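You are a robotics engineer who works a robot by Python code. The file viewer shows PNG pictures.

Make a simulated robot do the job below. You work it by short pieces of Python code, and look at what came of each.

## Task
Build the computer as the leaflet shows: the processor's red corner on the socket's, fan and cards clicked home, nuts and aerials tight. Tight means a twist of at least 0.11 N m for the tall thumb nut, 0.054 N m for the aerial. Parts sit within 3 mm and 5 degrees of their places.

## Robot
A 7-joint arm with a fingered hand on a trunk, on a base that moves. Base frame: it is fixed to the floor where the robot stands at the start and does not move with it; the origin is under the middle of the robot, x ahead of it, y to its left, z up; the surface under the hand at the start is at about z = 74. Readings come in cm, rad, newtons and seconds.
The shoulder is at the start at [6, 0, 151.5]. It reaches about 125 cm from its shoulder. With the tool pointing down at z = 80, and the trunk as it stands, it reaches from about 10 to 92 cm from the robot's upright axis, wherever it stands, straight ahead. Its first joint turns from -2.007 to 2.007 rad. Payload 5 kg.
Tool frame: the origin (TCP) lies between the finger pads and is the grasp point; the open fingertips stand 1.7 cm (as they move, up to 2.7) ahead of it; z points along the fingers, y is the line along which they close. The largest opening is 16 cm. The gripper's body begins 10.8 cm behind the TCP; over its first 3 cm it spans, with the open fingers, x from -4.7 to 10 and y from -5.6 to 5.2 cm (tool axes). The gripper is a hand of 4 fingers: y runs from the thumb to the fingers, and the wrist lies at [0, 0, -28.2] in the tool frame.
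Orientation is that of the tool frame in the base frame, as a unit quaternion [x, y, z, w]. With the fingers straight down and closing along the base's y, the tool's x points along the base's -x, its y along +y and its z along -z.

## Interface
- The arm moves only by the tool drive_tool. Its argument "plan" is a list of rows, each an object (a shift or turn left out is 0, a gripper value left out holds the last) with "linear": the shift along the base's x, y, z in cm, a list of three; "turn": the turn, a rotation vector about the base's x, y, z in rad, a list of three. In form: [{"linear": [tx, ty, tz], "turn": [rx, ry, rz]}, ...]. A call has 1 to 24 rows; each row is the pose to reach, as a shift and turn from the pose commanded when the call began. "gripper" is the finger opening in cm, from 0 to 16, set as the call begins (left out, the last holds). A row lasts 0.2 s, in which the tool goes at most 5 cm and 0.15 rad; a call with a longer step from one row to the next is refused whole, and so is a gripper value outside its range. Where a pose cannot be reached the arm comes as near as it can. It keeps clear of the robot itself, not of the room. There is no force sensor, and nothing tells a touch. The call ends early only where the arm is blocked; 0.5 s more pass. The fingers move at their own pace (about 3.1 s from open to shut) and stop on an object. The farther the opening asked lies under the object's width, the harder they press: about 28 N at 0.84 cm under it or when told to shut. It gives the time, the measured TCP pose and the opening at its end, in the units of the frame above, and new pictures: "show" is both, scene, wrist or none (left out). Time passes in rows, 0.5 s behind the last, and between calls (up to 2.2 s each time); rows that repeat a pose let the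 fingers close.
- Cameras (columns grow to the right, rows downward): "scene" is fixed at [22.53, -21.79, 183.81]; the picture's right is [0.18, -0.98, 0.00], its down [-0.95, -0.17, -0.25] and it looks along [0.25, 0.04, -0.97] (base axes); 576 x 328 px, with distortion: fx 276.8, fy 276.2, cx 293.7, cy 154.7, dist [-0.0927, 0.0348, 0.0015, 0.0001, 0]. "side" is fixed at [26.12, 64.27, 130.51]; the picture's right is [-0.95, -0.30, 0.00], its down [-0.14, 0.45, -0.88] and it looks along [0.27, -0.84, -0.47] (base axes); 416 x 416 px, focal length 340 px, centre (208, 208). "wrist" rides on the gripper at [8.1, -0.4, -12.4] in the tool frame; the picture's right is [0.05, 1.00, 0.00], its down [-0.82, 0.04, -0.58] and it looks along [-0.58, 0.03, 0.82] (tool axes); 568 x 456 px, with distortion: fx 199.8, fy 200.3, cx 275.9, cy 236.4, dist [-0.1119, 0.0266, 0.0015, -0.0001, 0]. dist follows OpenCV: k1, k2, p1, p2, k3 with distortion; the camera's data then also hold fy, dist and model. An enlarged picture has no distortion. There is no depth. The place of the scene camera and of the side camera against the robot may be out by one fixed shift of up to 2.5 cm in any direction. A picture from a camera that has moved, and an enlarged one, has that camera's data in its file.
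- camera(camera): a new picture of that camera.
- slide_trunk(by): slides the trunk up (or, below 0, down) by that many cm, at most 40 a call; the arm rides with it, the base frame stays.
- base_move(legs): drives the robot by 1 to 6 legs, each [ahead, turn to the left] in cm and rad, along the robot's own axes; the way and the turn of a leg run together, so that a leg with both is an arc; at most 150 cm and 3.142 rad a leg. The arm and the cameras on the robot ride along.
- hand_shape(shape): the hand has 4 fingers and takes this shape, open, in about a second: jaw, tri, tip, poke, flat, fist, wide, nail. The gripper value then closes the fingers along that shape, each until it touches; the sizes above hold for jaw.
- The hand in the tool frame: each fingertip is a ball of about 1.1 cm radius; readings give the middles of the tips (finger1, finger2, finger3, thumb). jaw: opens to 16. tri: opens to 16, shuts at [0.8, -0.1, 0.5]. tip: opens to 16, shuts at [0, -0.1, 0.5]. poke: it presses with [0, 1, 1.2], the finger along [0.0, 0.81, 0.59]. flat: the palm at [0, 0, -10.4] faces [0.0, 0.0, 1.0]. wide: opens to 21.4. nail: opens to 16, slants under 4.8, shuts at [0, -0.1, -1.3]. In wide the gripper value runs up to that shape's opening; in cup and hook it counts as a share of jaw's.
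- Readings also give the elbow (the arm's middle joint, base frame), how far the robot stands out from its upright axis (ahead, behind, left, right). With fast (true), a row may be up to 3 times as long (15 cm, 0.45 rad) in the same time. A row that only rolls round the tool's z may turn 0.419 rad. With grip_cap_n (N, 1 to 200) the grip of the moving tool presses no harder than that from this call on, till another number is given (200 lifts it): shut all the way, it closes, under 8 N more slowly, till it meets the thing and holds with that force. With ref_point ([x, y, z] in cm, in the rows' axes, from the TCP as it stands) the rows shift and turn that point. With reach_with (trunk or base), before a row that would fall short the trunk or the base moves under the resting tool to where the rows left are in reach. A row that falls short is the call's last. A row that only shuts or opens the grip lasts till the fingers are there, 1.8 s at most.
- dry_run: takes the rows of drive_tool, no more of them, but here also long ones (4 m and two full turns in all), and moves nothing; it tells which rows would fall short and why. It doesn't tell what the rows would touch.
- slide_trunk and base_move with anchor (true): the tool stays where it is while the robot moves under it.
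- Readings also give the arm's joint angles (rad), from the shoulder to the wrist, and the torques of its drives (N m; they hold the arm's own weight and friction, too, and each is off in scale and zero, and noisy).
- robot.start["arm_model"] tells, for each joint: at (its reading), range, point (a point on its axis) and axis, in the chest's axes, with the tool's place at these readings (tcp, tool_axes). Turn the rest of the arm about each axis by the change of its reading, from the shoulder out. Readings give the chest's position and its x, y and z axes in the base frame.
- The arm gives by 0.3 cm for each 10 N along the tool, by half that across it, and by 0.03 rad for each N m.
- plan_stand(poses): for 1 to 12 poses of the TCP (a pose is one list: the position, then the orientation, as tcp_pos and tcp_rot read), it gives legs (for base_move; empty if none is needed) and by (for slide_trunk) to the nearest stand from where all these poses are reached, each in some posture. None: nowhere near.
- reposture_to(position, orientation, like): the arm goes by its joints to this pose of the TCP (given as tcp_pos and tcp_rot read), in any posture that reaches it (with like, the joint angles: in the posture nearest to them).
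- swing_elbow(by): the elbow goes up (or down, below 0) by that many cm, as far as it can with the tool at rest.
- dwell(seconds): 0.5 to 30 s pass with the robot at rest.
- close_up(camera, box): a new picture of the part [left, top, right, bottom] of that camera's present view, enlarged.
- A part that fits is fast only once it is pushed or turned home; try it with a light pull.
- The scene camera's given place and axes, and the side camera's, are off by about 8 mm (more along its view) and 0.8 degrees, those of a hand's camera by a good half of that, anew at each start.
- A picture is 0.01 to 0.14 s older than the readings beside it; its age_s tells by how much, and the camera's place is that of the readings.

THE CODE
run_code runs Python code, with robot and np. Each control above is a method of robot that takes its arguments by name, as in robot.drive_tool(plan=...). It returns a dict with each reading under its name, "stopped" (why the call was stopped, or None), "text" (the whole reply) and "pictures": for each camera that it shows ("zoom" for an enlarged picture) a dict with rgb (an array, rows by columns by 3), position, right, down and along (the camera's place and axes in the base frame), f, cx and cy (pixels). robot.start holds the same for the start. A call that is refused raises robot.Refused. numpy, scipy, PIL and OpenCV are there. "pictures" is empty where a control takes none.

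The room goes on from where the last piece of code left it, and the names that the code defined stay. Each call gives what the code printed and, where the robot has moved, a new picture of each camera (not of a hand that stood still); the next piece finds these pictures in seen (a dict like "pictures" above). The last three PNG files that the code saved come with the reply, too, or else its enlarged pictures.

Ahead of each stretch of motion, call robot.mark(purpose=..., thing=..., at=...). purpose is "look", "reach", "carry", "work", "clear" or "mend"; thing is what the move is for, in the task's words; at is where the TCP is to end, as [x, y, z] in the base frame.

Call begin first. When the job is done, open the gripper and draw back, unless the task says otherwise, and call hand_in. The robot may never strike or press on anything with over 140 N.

Request:
begin()

```text
The code runs in /workdir/runs/start0.
t: 0.0
tcp_pos: [29.74, -67.09, 102.81]
tcp_rot: [0.001, 1.0, 0.0, -0.001]
finger_gap: 15.96
shape: jaw
fingertips: [[2.98, 8.97, 0.79], [-0.02, 9.06, 0.74], [-2.95, 8.93, 0.67], [-0.02, -9.21, 0.32]]
joint angles: [1.592, 1.194, 0.525, 1.569, -0.901, 0.637, -2.161]
joint torques: [-1.01, -48.97, 14.15, -2.89, 0.08, -0.01, -0.1]
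elbow: [7.18, -47.82, 166.45]
trunk travel left (down, up): [-87.0, 12.0]
robot x, y, heading: [0.06, -0.11, 0.002]
stands out: [36.8, 31.0, 35.0, 77.9]
chest position: [0.06, -0.1, 151.59]
chest axes: [[1.0, 0.0, 0.0], [0.0, 1.0, 0.0003], [0.0, -0.0003, 1.0]]
at 0 s; pictures: scene, wrist, side
```

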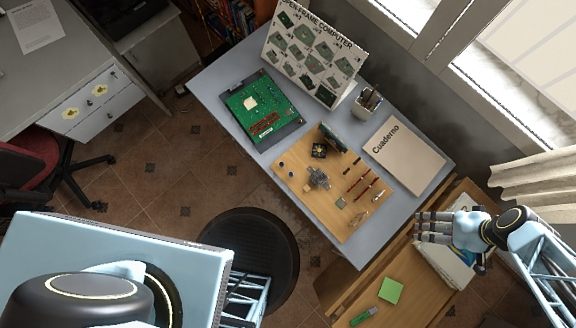

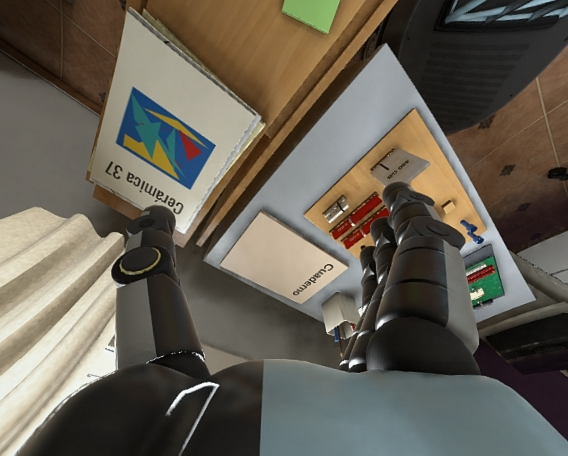

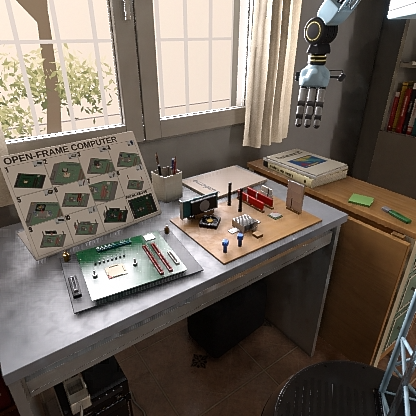

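```python
print(robot.start.keys())
print(robot.start['arm_model'])
for k,v in robot.start['pictures'].items():
    print(k,{a:b for a,b in v.items() if a!='rgb'})
r=robot.close_up(camera='side',box=[0,125,165,265])
print(r['text'])
r=robot.close_up(camera='scene',box=[255,0,375,115])
print({a:b for a,b in r['pictures']['zoom'].items() if a!='rgb'}, r['pictures']['zoom']['rgb'].shape)
```

```text
dict_keys(['stopped', 'text', 't', 'tcp_pos', 'tcp_rot', 'finger_gap', 'shape', 'fingertips', 'joint angles', 'joint torques', 'elbow', 'trunk travel left (down, up)', 'robot x, y, heading', 'stands out', 'chest position', 'chest axes', 'pictures', 'arm_model'])
{'at': [1.59191, 1.19346, 0.525, 1.56923, -0.90059, 0.63722, -2.16002], 'range': [[-1.95477, 1.95477], [-0.31416, 2.70526], [-2.56563, 2.56563], [0.03491, 2.56563], [-2.86234, 2.86234], [-2.00713, 2.00713], [-3.00197, 3.00197]], 'point': [[6.0, 0.04, -9.99], [6.0, 0.04, 0.01], [5.7, -13.88, 5.53], [7.16, -47.78, 14.94], [14.36, -56.67, 4.68], [29.85, -67.04, -20.5], [29.85, -67.04, -27.5]], 'axis': [[0.0, -0.0003, -1.0], [0.9998, -0.0211, 0.0], [-0.0196, -0.9294, 0.3686], [0.869, 0.1665, 0.466], [0.4944, -0.331, -0.8038], [0.5558, 0.8313, -0.0004], [-0.0002, -0.0004, -1.0]], 'slides': [False, False, False, False, False, False, False], 'tcp': [29.84, -67.05, -48.68], 'tool_axes': [[-1.0, 0.0001, 0.0002], [0.0001, 1.0, -0.0004], [-0.0002, -0.0004, -1.0]]}
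scene {'position': array([ 22.53, -21.79, 183.81]), 'right': array([ 0.1778, -0.9841,  0.    ]), 'down': array([-0.9522, -0.1721, -0.2525]), 'along': array([ 0.2484,  0.0449, -0.9676]), 'f': 276.8, 'cx': 293.7, 'cy': 154.7, 'fy': 276.2, 'dist': array([-0.0927,  0.0348,  0.0015,  0.0001,  0.    ]), 'model': 'radial', 'age_s': 0.111}
wrist {'position': array([ 21.6 , -67.43, 115.21]), 'right': array([-5.070e-02,  9.987e-01,  2.000e-04]), 'down': array([0.8161, 0.0414, 0.5764]), 'along': array([ 0.5756,  0.0293, -0.8172]), 'f': 199.8, 'cx': 275.9, 'cy': 236.4, 'fy': 200.3, 'dist': array([-1.119e-01,  2.660e-02,  1.500e-03, -1.000e-04,  0.000e+00]), 'model': 'radial', 'age_s': 0.101}
side {'position': array([ 26.12,  64.27, 130.51]), 'right': array([-0.9537, -0.3007,  0.    ]), 'down': array([-0.1418,  0.4498, -0.8818]), 'along': array([ 0.2652, -0.841 , -0.4716]), 'f': 340.5, 'cx': 208.0, 'cy': 208.0, 'age_s': 0.113}
2.52 times; it has an f, cx and cy of its own
{'position': array([ 22.53, -21.79, 183.81]), 'right': array([ 0.1778, -0.9841,  0.    ]), 'down': array([-0.9522, -0.1721, -0.2525]), 'along': array([ 0.2484,  0.0449, -0.9676]), 'f': 747.0, 'cx': 228.1, 'cy': 434.1, 'age_s': 0.111} (326, 576, 3)
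at 0 s; pictures: 002_zoom.png, 003_zoom.png
```

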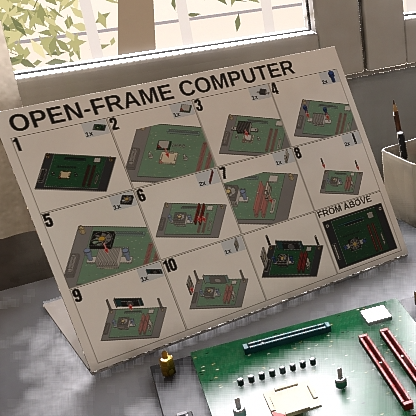

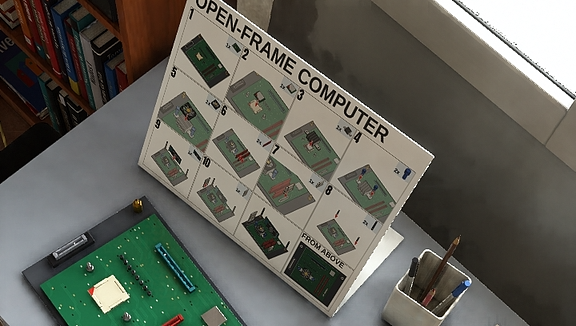

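```python
from PIL import Image
import cv2
def zoom(cam,box,name=None,scale=1):
    r=robot.close_up(camera=cam,box=list(box))
    p=r['pictures']['zoom']
    if name:
        im=Image.fromarray(p['rgb'])
        if scale!=1: im=im.resize((int(im.width*scale),int(im.height*scale)),Image.LANCZOS)
        im.save(name)
    return p
zoom('side',[0,160,69,229],'a.png',2.4)
zoom('side',[55,145,124,214],'b.png',2.4)
zoom('side',[20,195,89,264],'c.png',2.4)
```

```text
at 0 s; pictures: a.png, b.png, c.png
```

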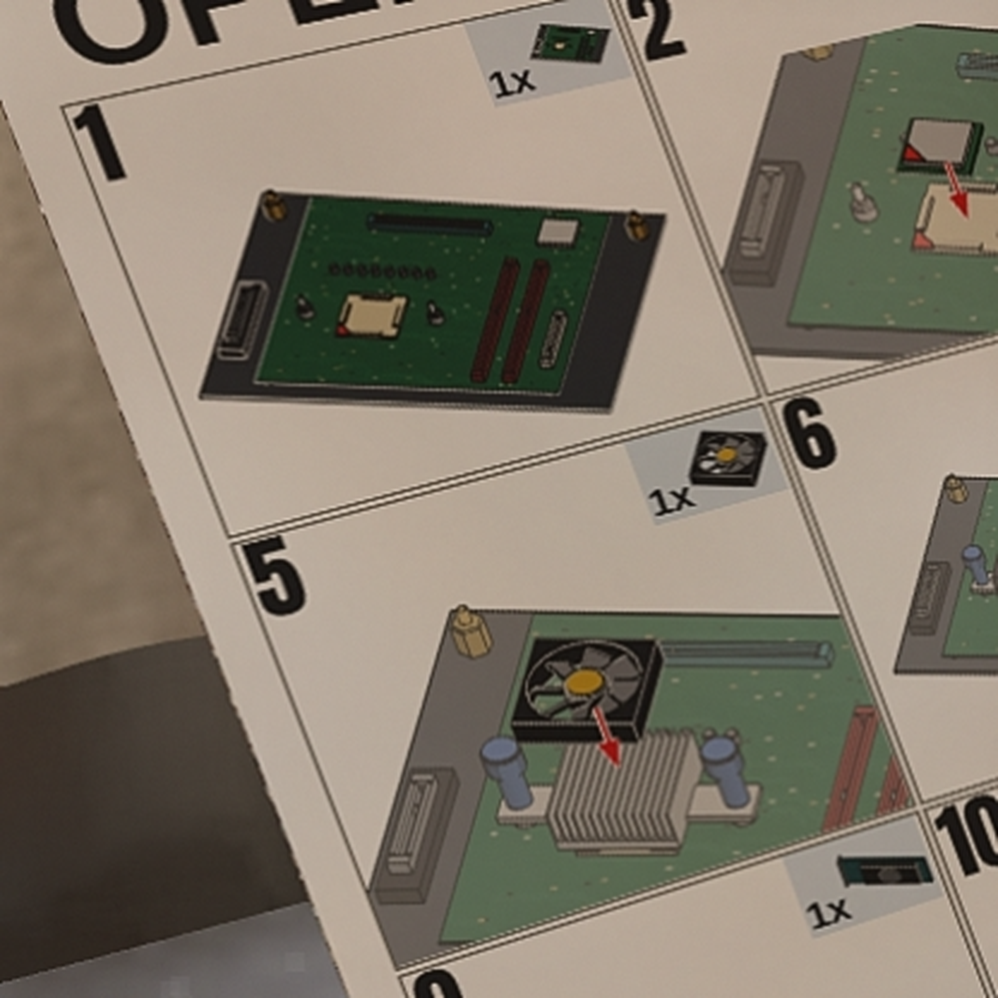

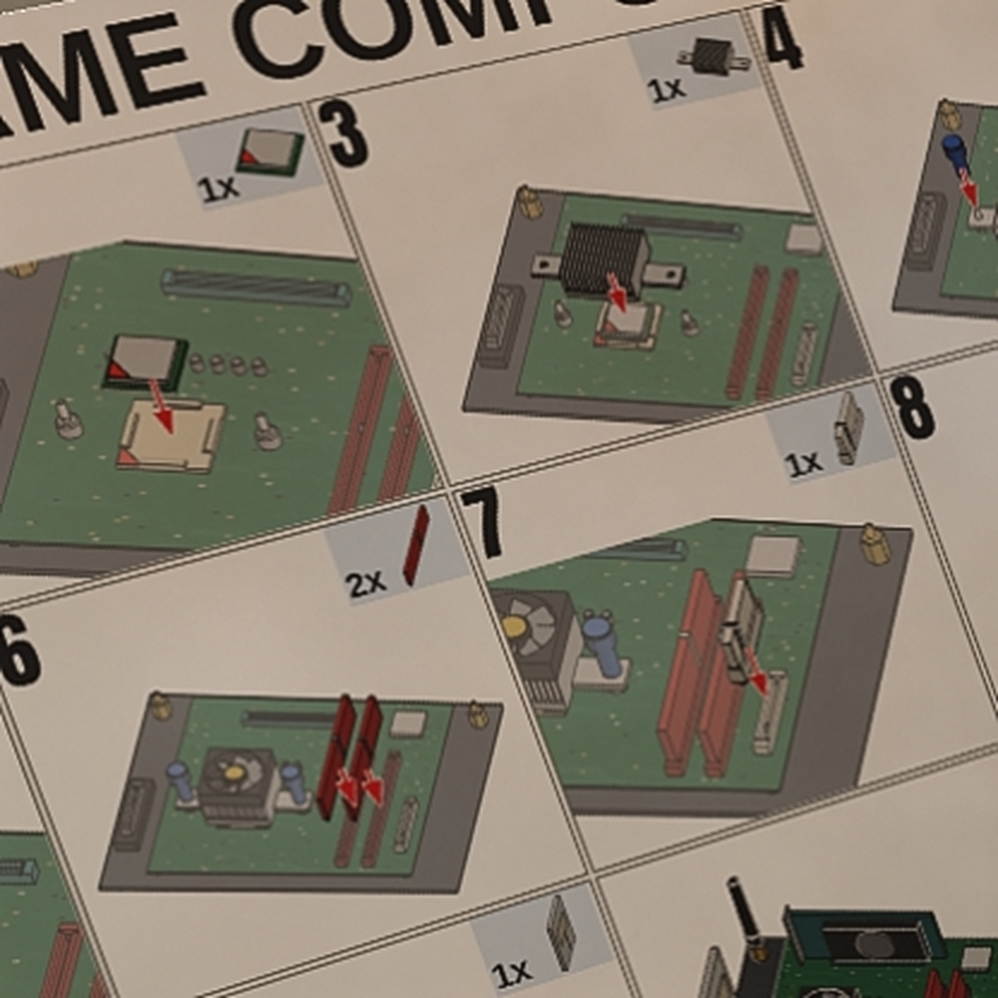

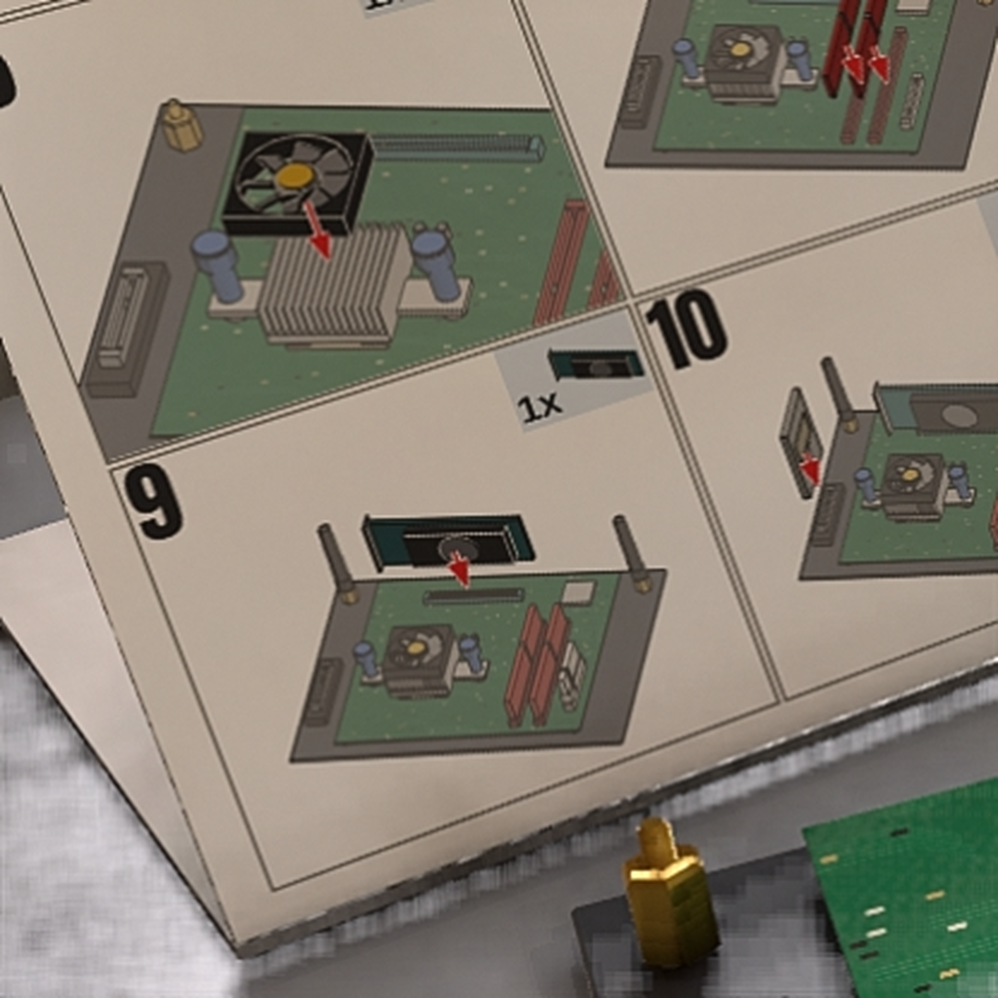

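```python
zoom('side',[95,138,164,207],'a.png',2.4)
zoom('side',[98,180,167,249],'b.png',2.4)
zoom('side',[62,185,131,254],'c.png',2.4)
```

```text
at 0 s; pictures: a.png, b.png, c.png
```

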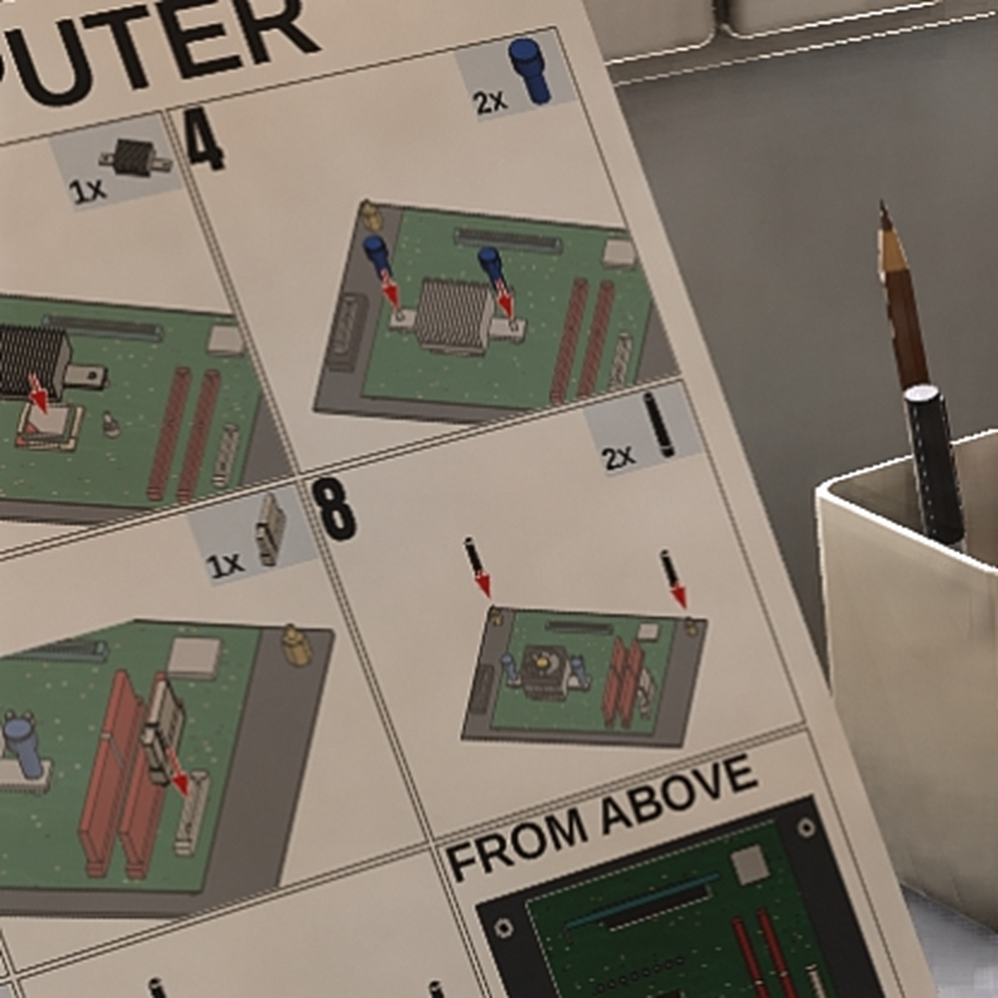

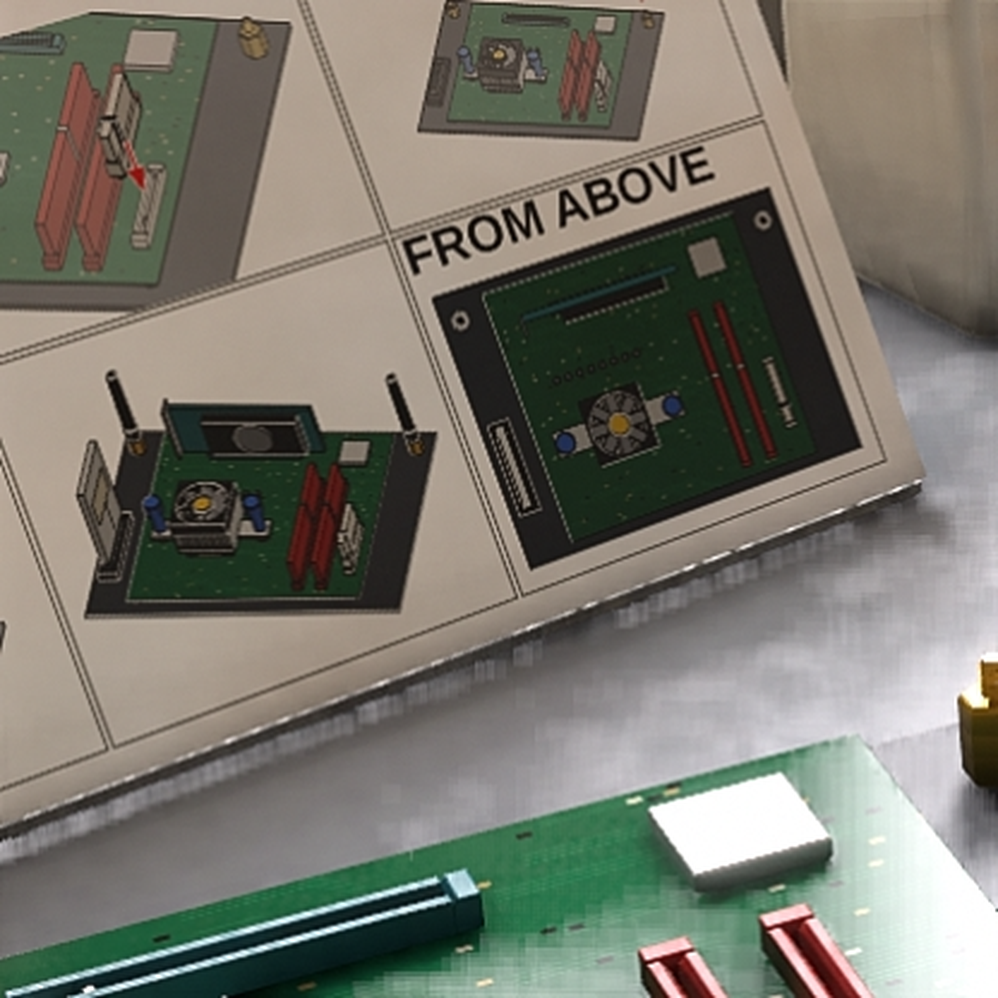

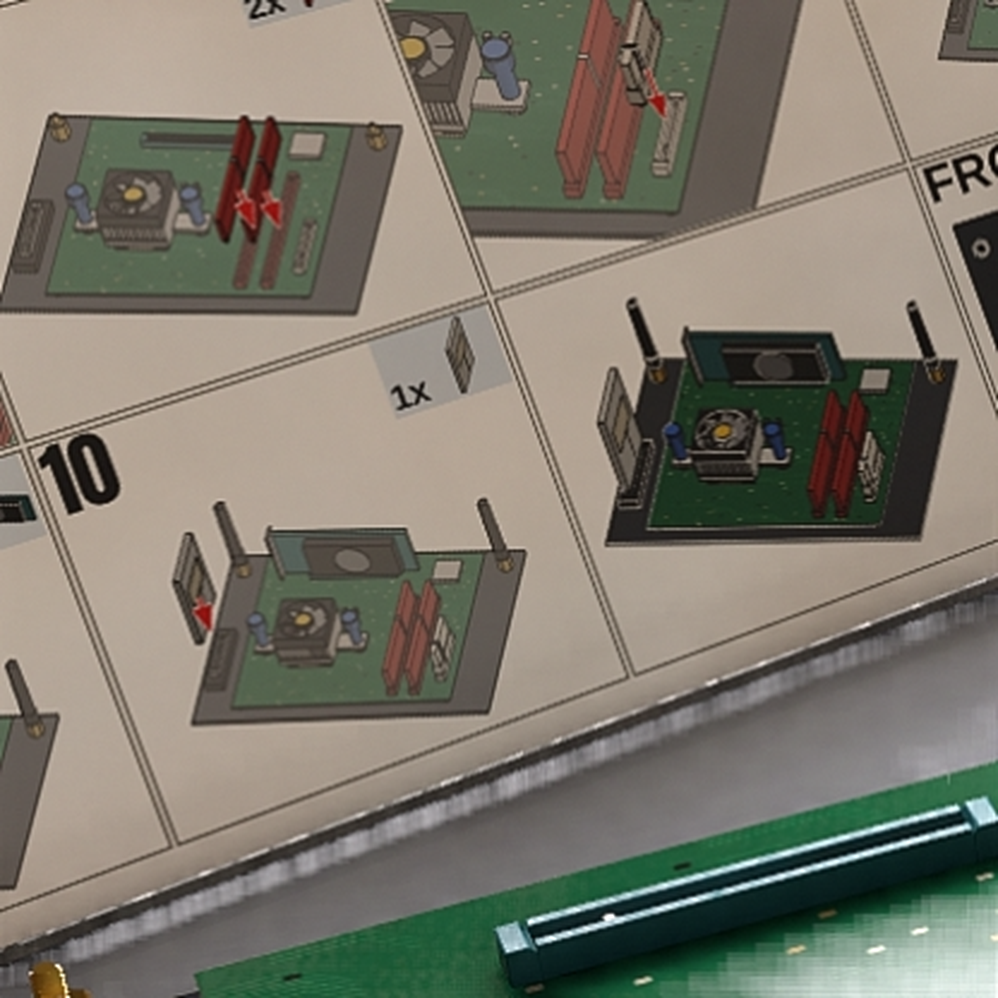

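```python
zoom('side',[165,165,325,275],'a.png',2.4)
zoom('side',[175,175,244,244],'b.png',2.4)
zoom('side',[238,172,307,241],'c.png',2.4)
```

```text
at 0 s; pictures: a.png, b.png, c.png
```

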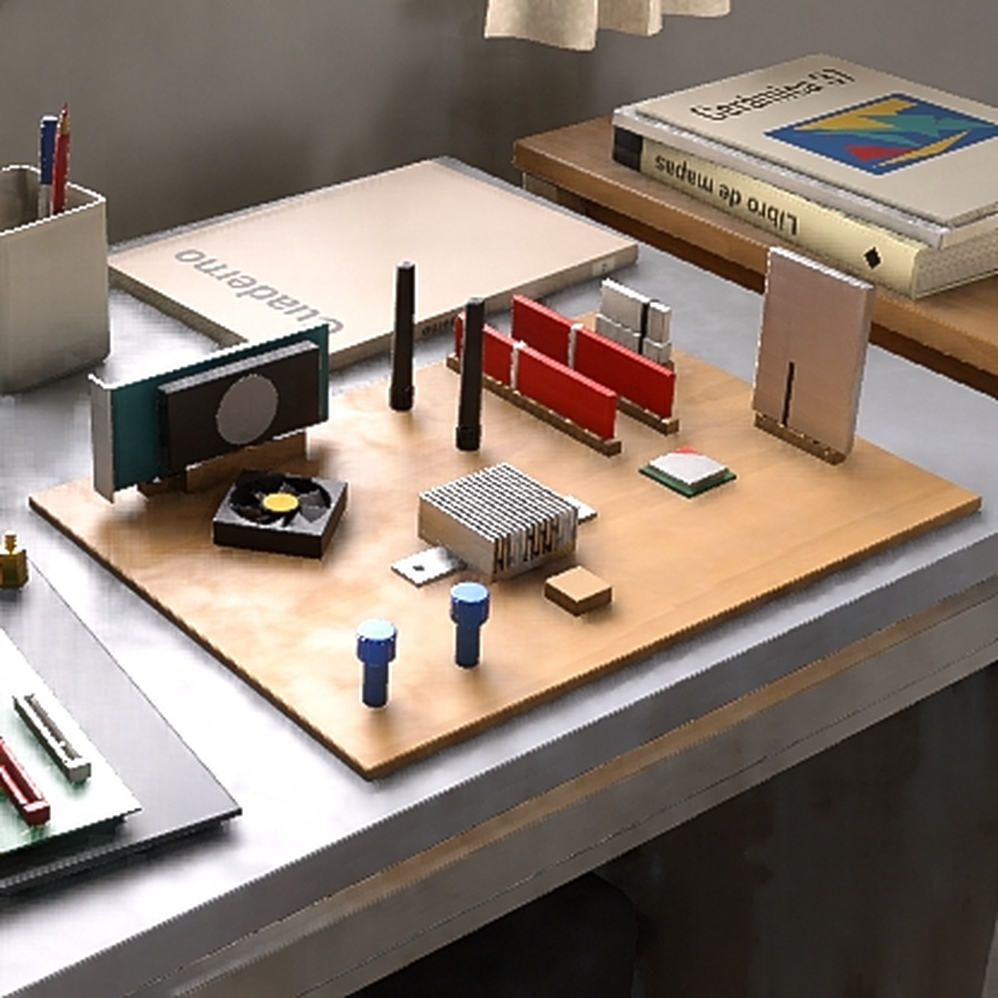

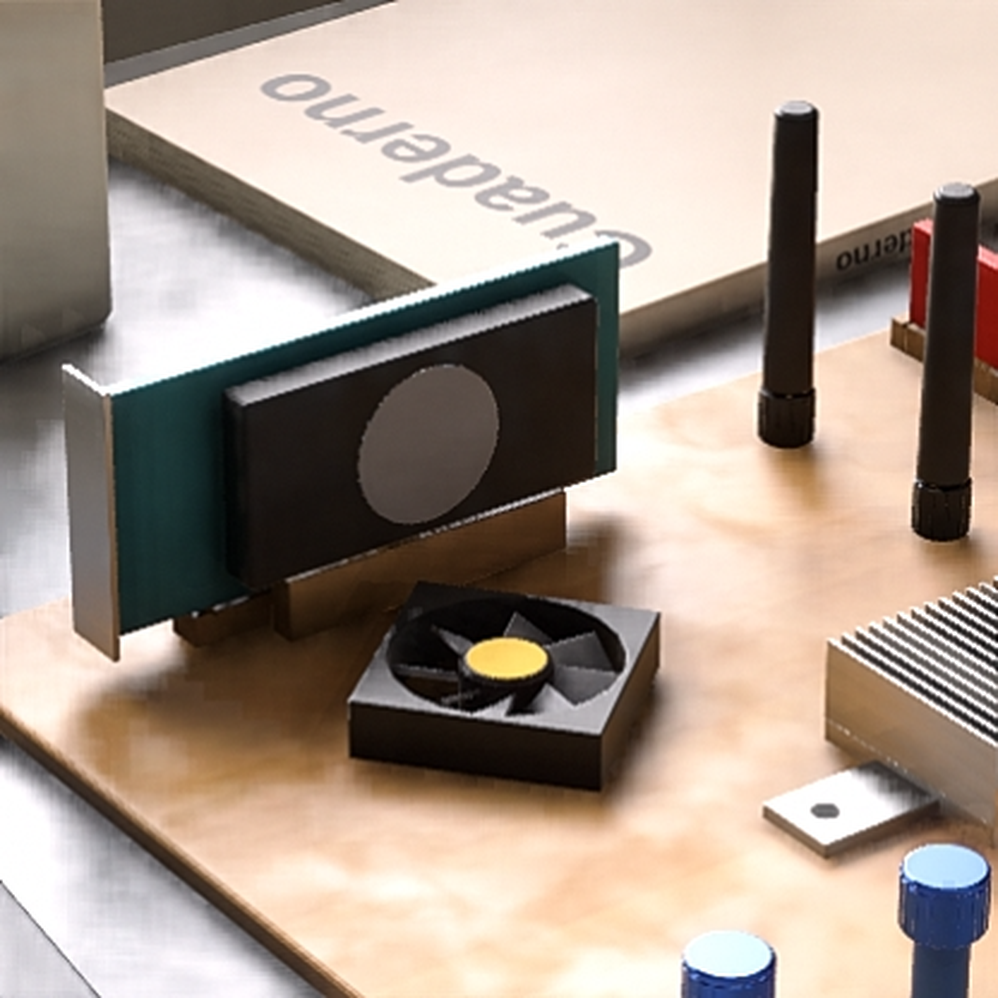

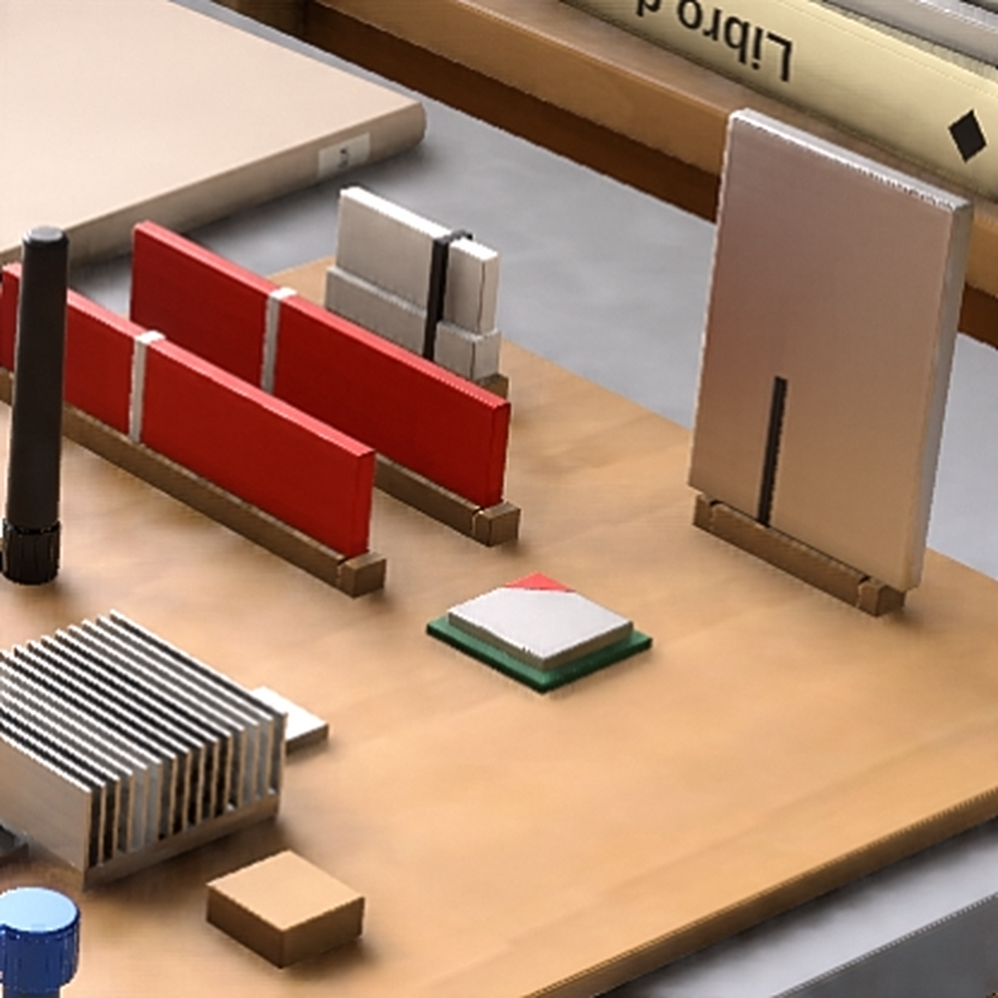

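```python
zoom('scene',[265,115,405,245],'a.png',2.4)
zoom('scene',[215,62,311,158],'b.png',2.4)
zoom('side',[60,215,205,320],'c.png',2.4)
```

```text
at 0 s; pictures: a.png, b.png, c.png
```

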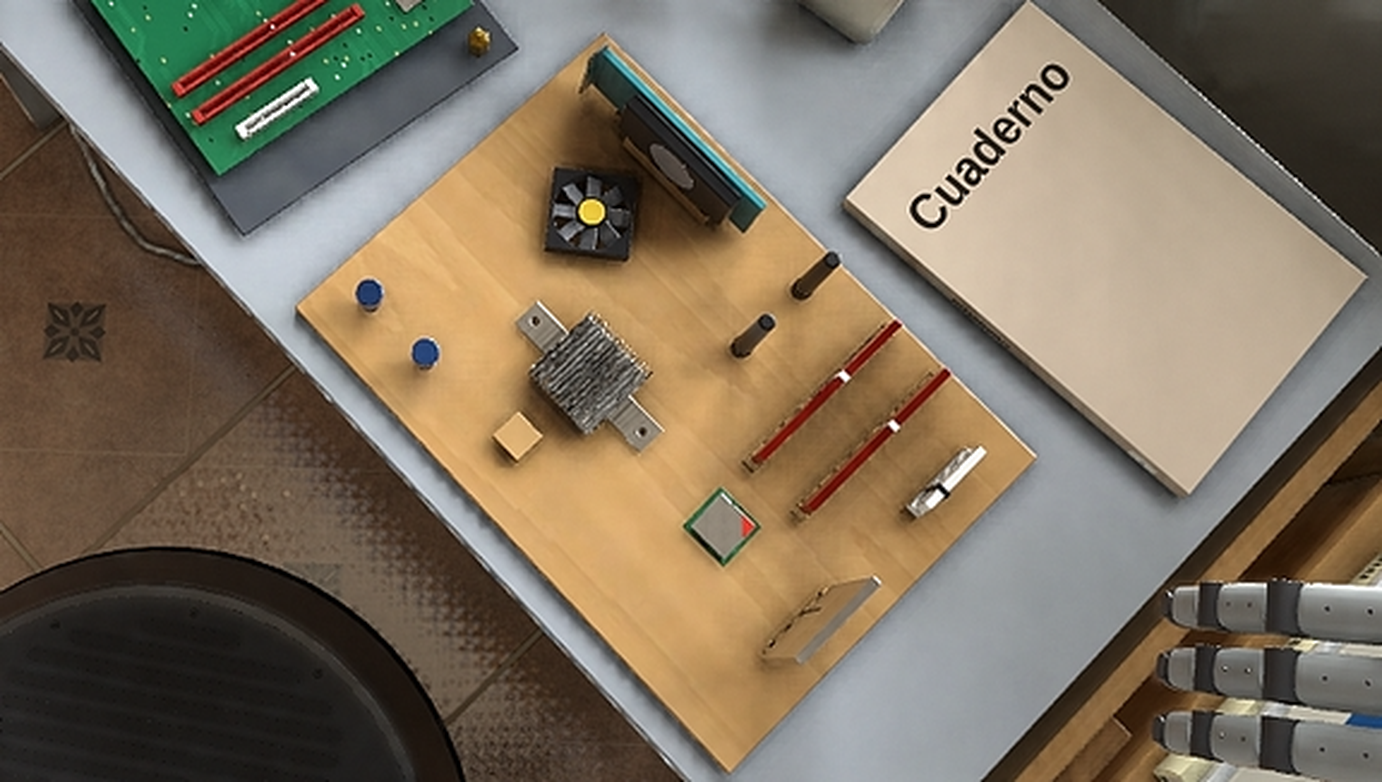

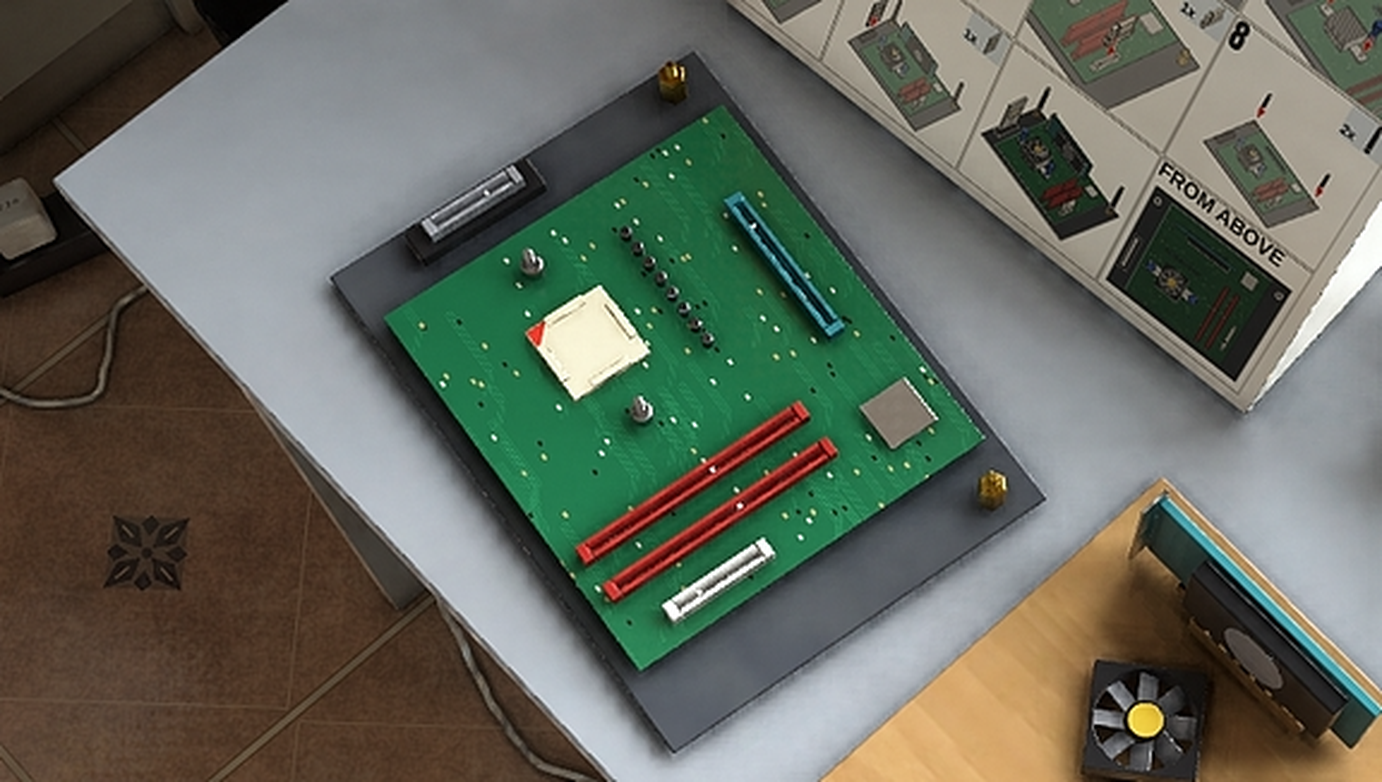

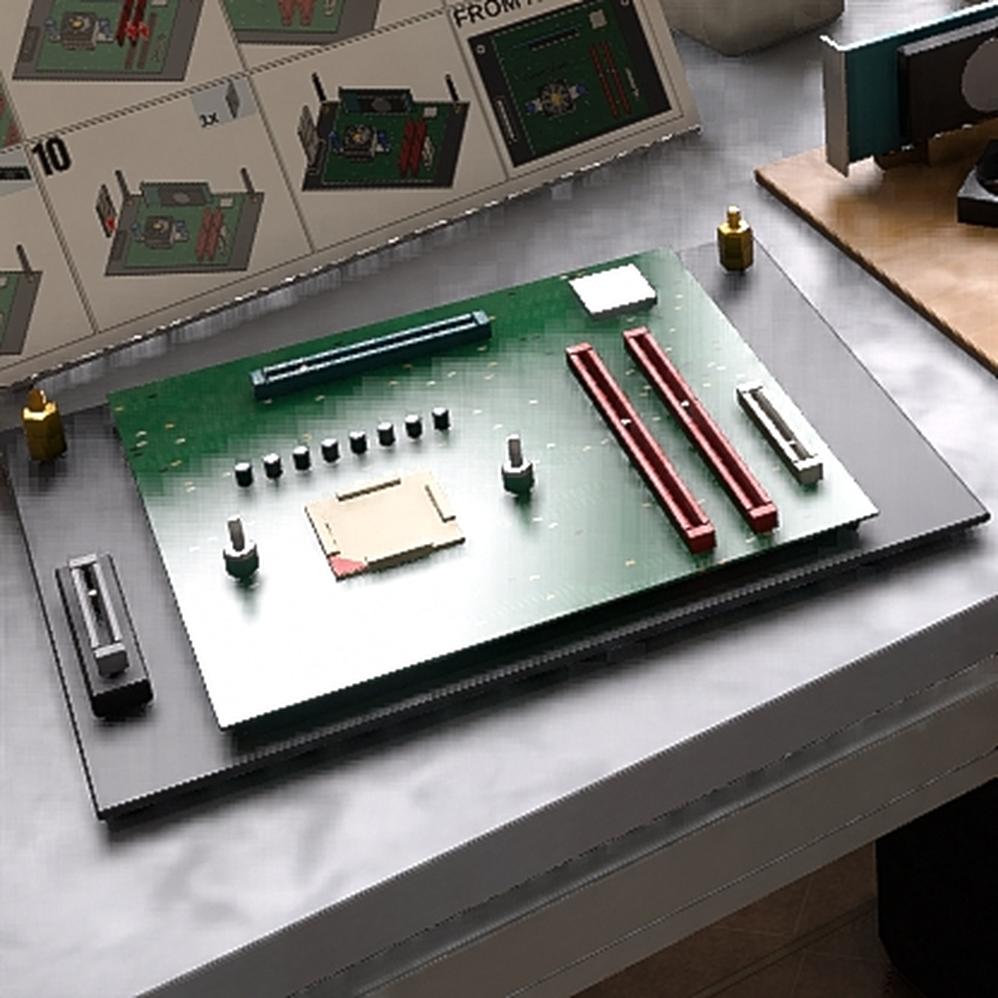

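```python
import pickle, os
from PIL import ImageDraw
from scipy.spatial.transform import Rotation as Rot
from scipy.optimize import least_squares
np.set_printoptions(precision=3,suppress=True,linewidth=160)
PICS={}
LAST={k:v for k,v in robot.start.items() if k not in('pictures',)}
def shot(cam,box,key):
    r=robot.close_up(camera=cam,box=[float(b) for b in box])
    p=dict(r['pictures']['zoom']); p['cam']=cam; p['box']=box
    p['tcp_pos']=np.array(LAST['tcp_pos']); p['tcp_rot']=np.array(LAST['tcp_rot'])
    PICS[key]=p
    return p
def show(key,name,crop=None,scale=2,grid=20,marks=None,gamma=1.0,lines=None):
    p=PICS[key] if isinstance(key,str) else key
    a=p['rgb']
    if gamma!=1.0: a=(255*(a/255.)**gamma).astype(np.uint8)
    H,W=a.shape[:2]
    if crop is None: crop=(0,0,W,H)
    x0,y0,x1,y1=[int(round(c)) for c in crop]
    im=Image.fromarray(a).crop((x0,y0,x1,y1)).resize((int((x1-x0)*scale),int((y1-y0)*scale)),Image.BICUBIC)
    d=ImageDraw.Draw(im)
    # coordinates: continuous, pixel i spans [i,i+1)
    if grid:
        for x in range((x0//grid+1)*grid,x1,grid):
            X=(x-x0)*scale; d.line([(X,0),(X,6)],fill=(255,255,0)); d.text((X+2,6),str(x),fill=(255,255,0))
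        for y in range((y0//grid+1)*grid,y1,grid):
            Y=(y-y0)*scale; d.line([(0,Y),(6,Y)],fill=(255,255,0)); d.text((8,Y-5),str(y),fill=(255,255,0))
    if lines:
        for (a_,b_,*c) in lines:
            d.line([((a_[0]-x0)*scale,(a_[1]-y0)*scale),((b_[0]-x0)*scale,(b_[1]-y0)*scale)],fill=c[0] if c else (255,0,255))
    if marks:
        for m in marks:
            X=(m[0]-x0)*scale;Y=(m[1]-y0)*scale
            c=m[3] if len(m)>3 else (255,0,255)
            d.line([(X-7,Y),(X-2,Y)],fill=c);d.line([(X+2,Y),(X+7,Y)],fill=c);d.line([(X,Y-7),(X,Y-2)],fill=c);d.line([(X,Y+2),(X,Y+7)],fill=c)
            if len(m)>2 and m[2]: d.text((X+5,Y+3),str(m[2]),fill=c)
    if name: im.save(name)
    return im
def sc(cx,cy,key): return shot('scene',[cx-48,cy-27,cx+48,cy+27],key)
def sd(cx,cy,key): return shot('side',[cx-34.5,cy-34.5,cx+34.5,cy+34.5],key)
sc(262,90,'sc0a'); sc(264,128,'sc0b'); sc(322,145,'sc0c'); sc(315,180,'sc0d'); sc(358,185,'sc0e'); sc(355,218,'sc0f')
sd(92,272,'sd0a'); sd(130,262,'sd0b'); sd(170,255,'sd0c'); sd(208,212,'sd0d'); sd(240,230,'sd0e'); sd(275,205,'sd0f'); sd(100,290,'sd0g'); sd(300,215,'sd0h')
for k,p in PICS.items(): print(k,p['rgb'].shape,p['f'],p['cx'],p['cy'],p['along'])
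show('sc0a','a.png',scale=2.4);show('sc0b','b.png',scale=2.4);show('sd0a','c.png',scale=2.4)
```

```text
sc0a (326, 576, 3) 1618.5 476.9 547.7 [ 0.248  0.045 -0.968]
sc0b (326, 576, 3) 1642.8 466.5 323.9 [ 0.248  0.045 -0.968]
sc0c (326, 576, 3) 1647.4 117.7 221.7 [ 0.248  0.045 -0.968]
sc0d (326, 576, 3) 1649.0 159.7 10.9 [ 0.248  0.045 -0.968]
sc0e (326, 576, 3) 1627.5 -96.1 -18.2 [ 0.248  0.045 -0.968]
sc0f (326, 576, 3) 1613.2 -76.5 -212.2 [ 0.248  0.045 -0.968]
sd0a (416, 416, 3) 2053.1 907.4 -177.9 [ 0.265 -0.841 -0.472]
sd0b (416, 416, 3) 2053.1 678.3 -117.6 [ 0.265 -0.841 -0.472]
sd0c (416, 416, 3) 2053.1 437.1 -75.4 [ 0.265 -0.841 -0.472]
sd0d (416, 416, 3) 2053.1 208.0 183.9 [ 0.265 -0.841 -0.472]
sd0e (416, 416, 3) 2053.1 15.1 75.4 [ 0.265 -0.841 -0.472]
sd0f (416, 416, 3) 2053.1 -195.9 226.1 [ 0.265 -0.841 -0.472]
sd0g (416, 416, 3) 2053.1 859.1 -286.4 [ 0.265 -0.841 -0.472]
sd0h (416, 416, 3) 2053.1 -346.7 165.8 [ 0.265 -0.841 -0.472]
at 0 s; pictures: a.png, b.png, c.png
```

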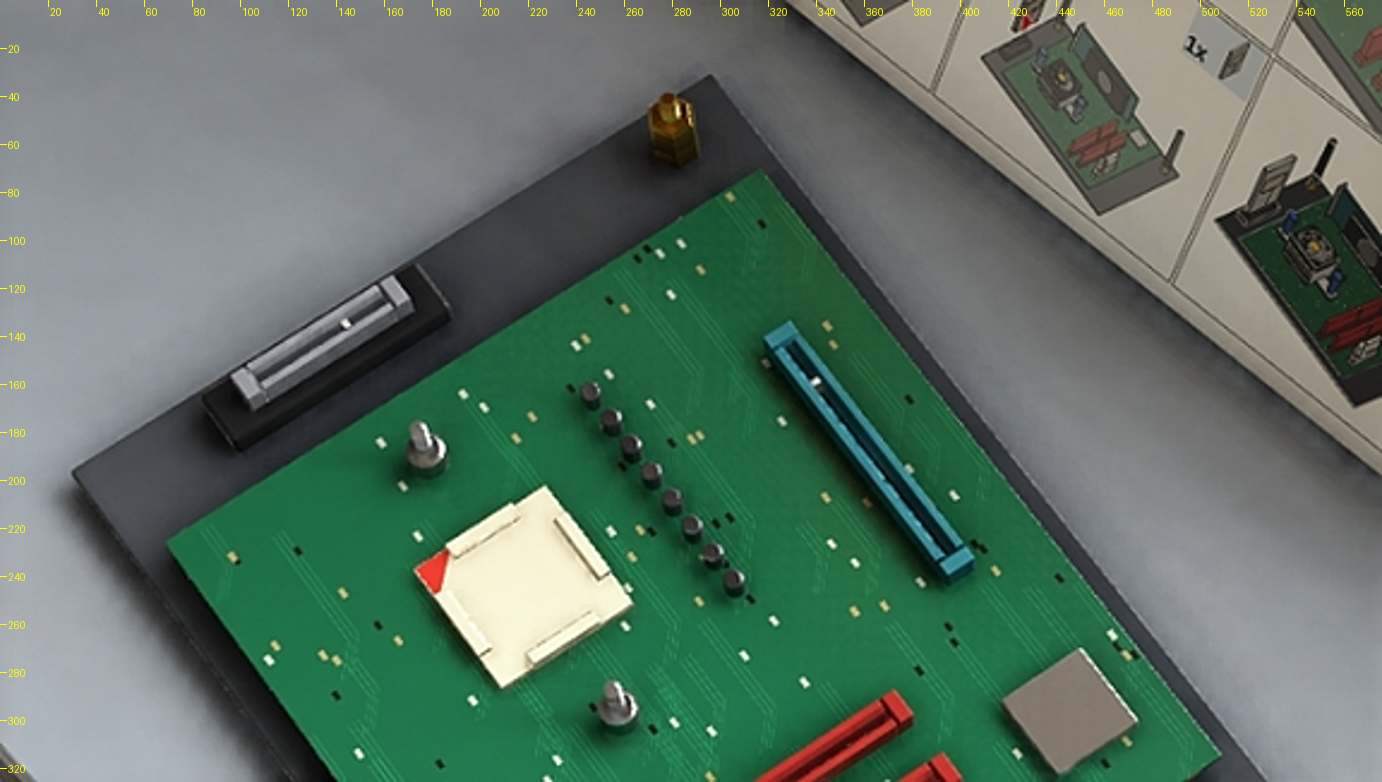

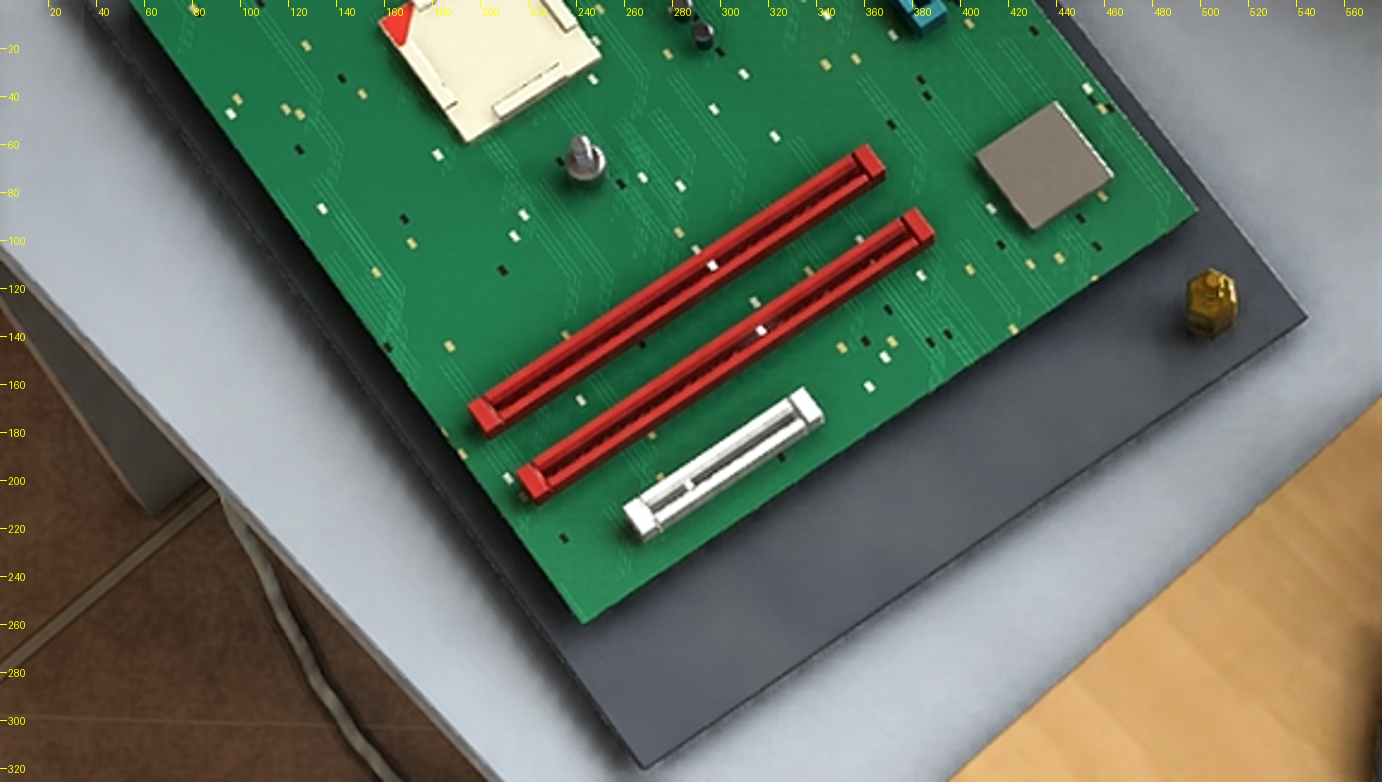

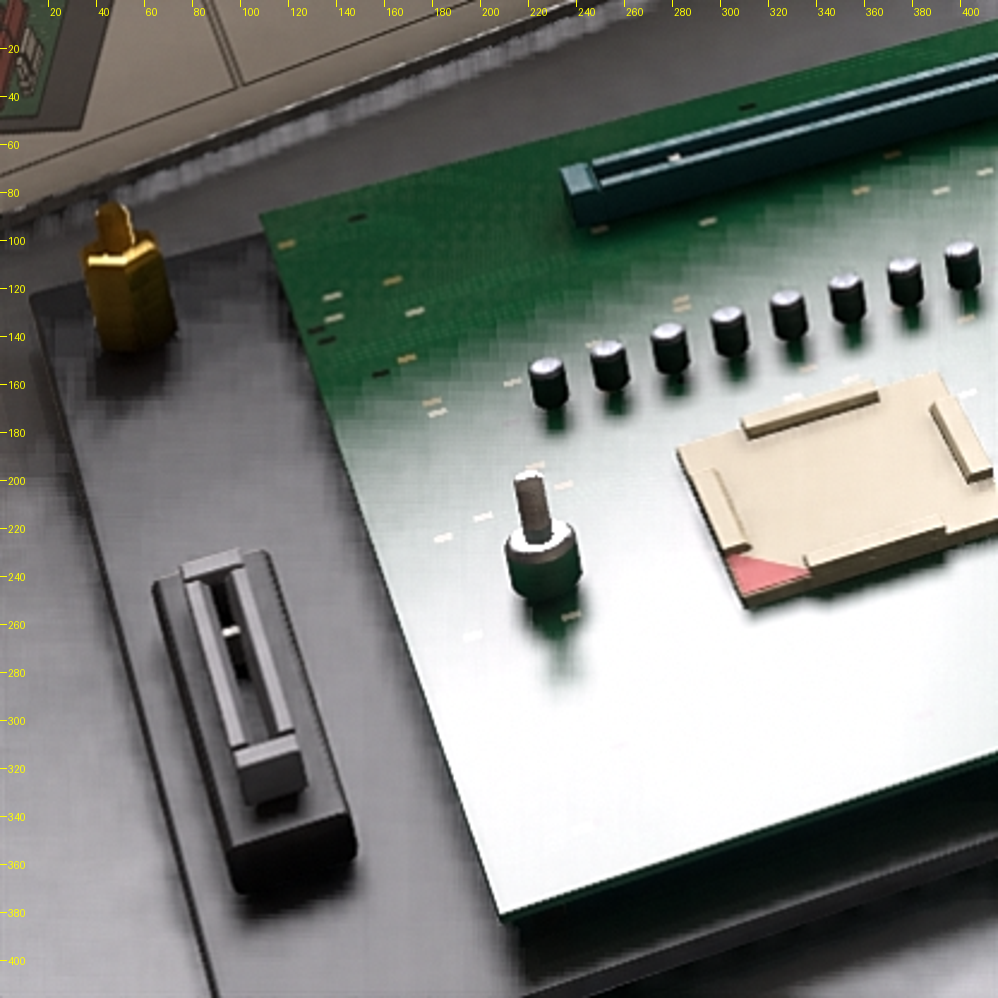

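```python
show('sd0b','a.png',scale=2.4);show('sd0c','b.png',scale=2.4);show('sd0g','c.png',scale=2.4)
```

```text
at 0 s; pictures: a.png, b.png, c.png
```

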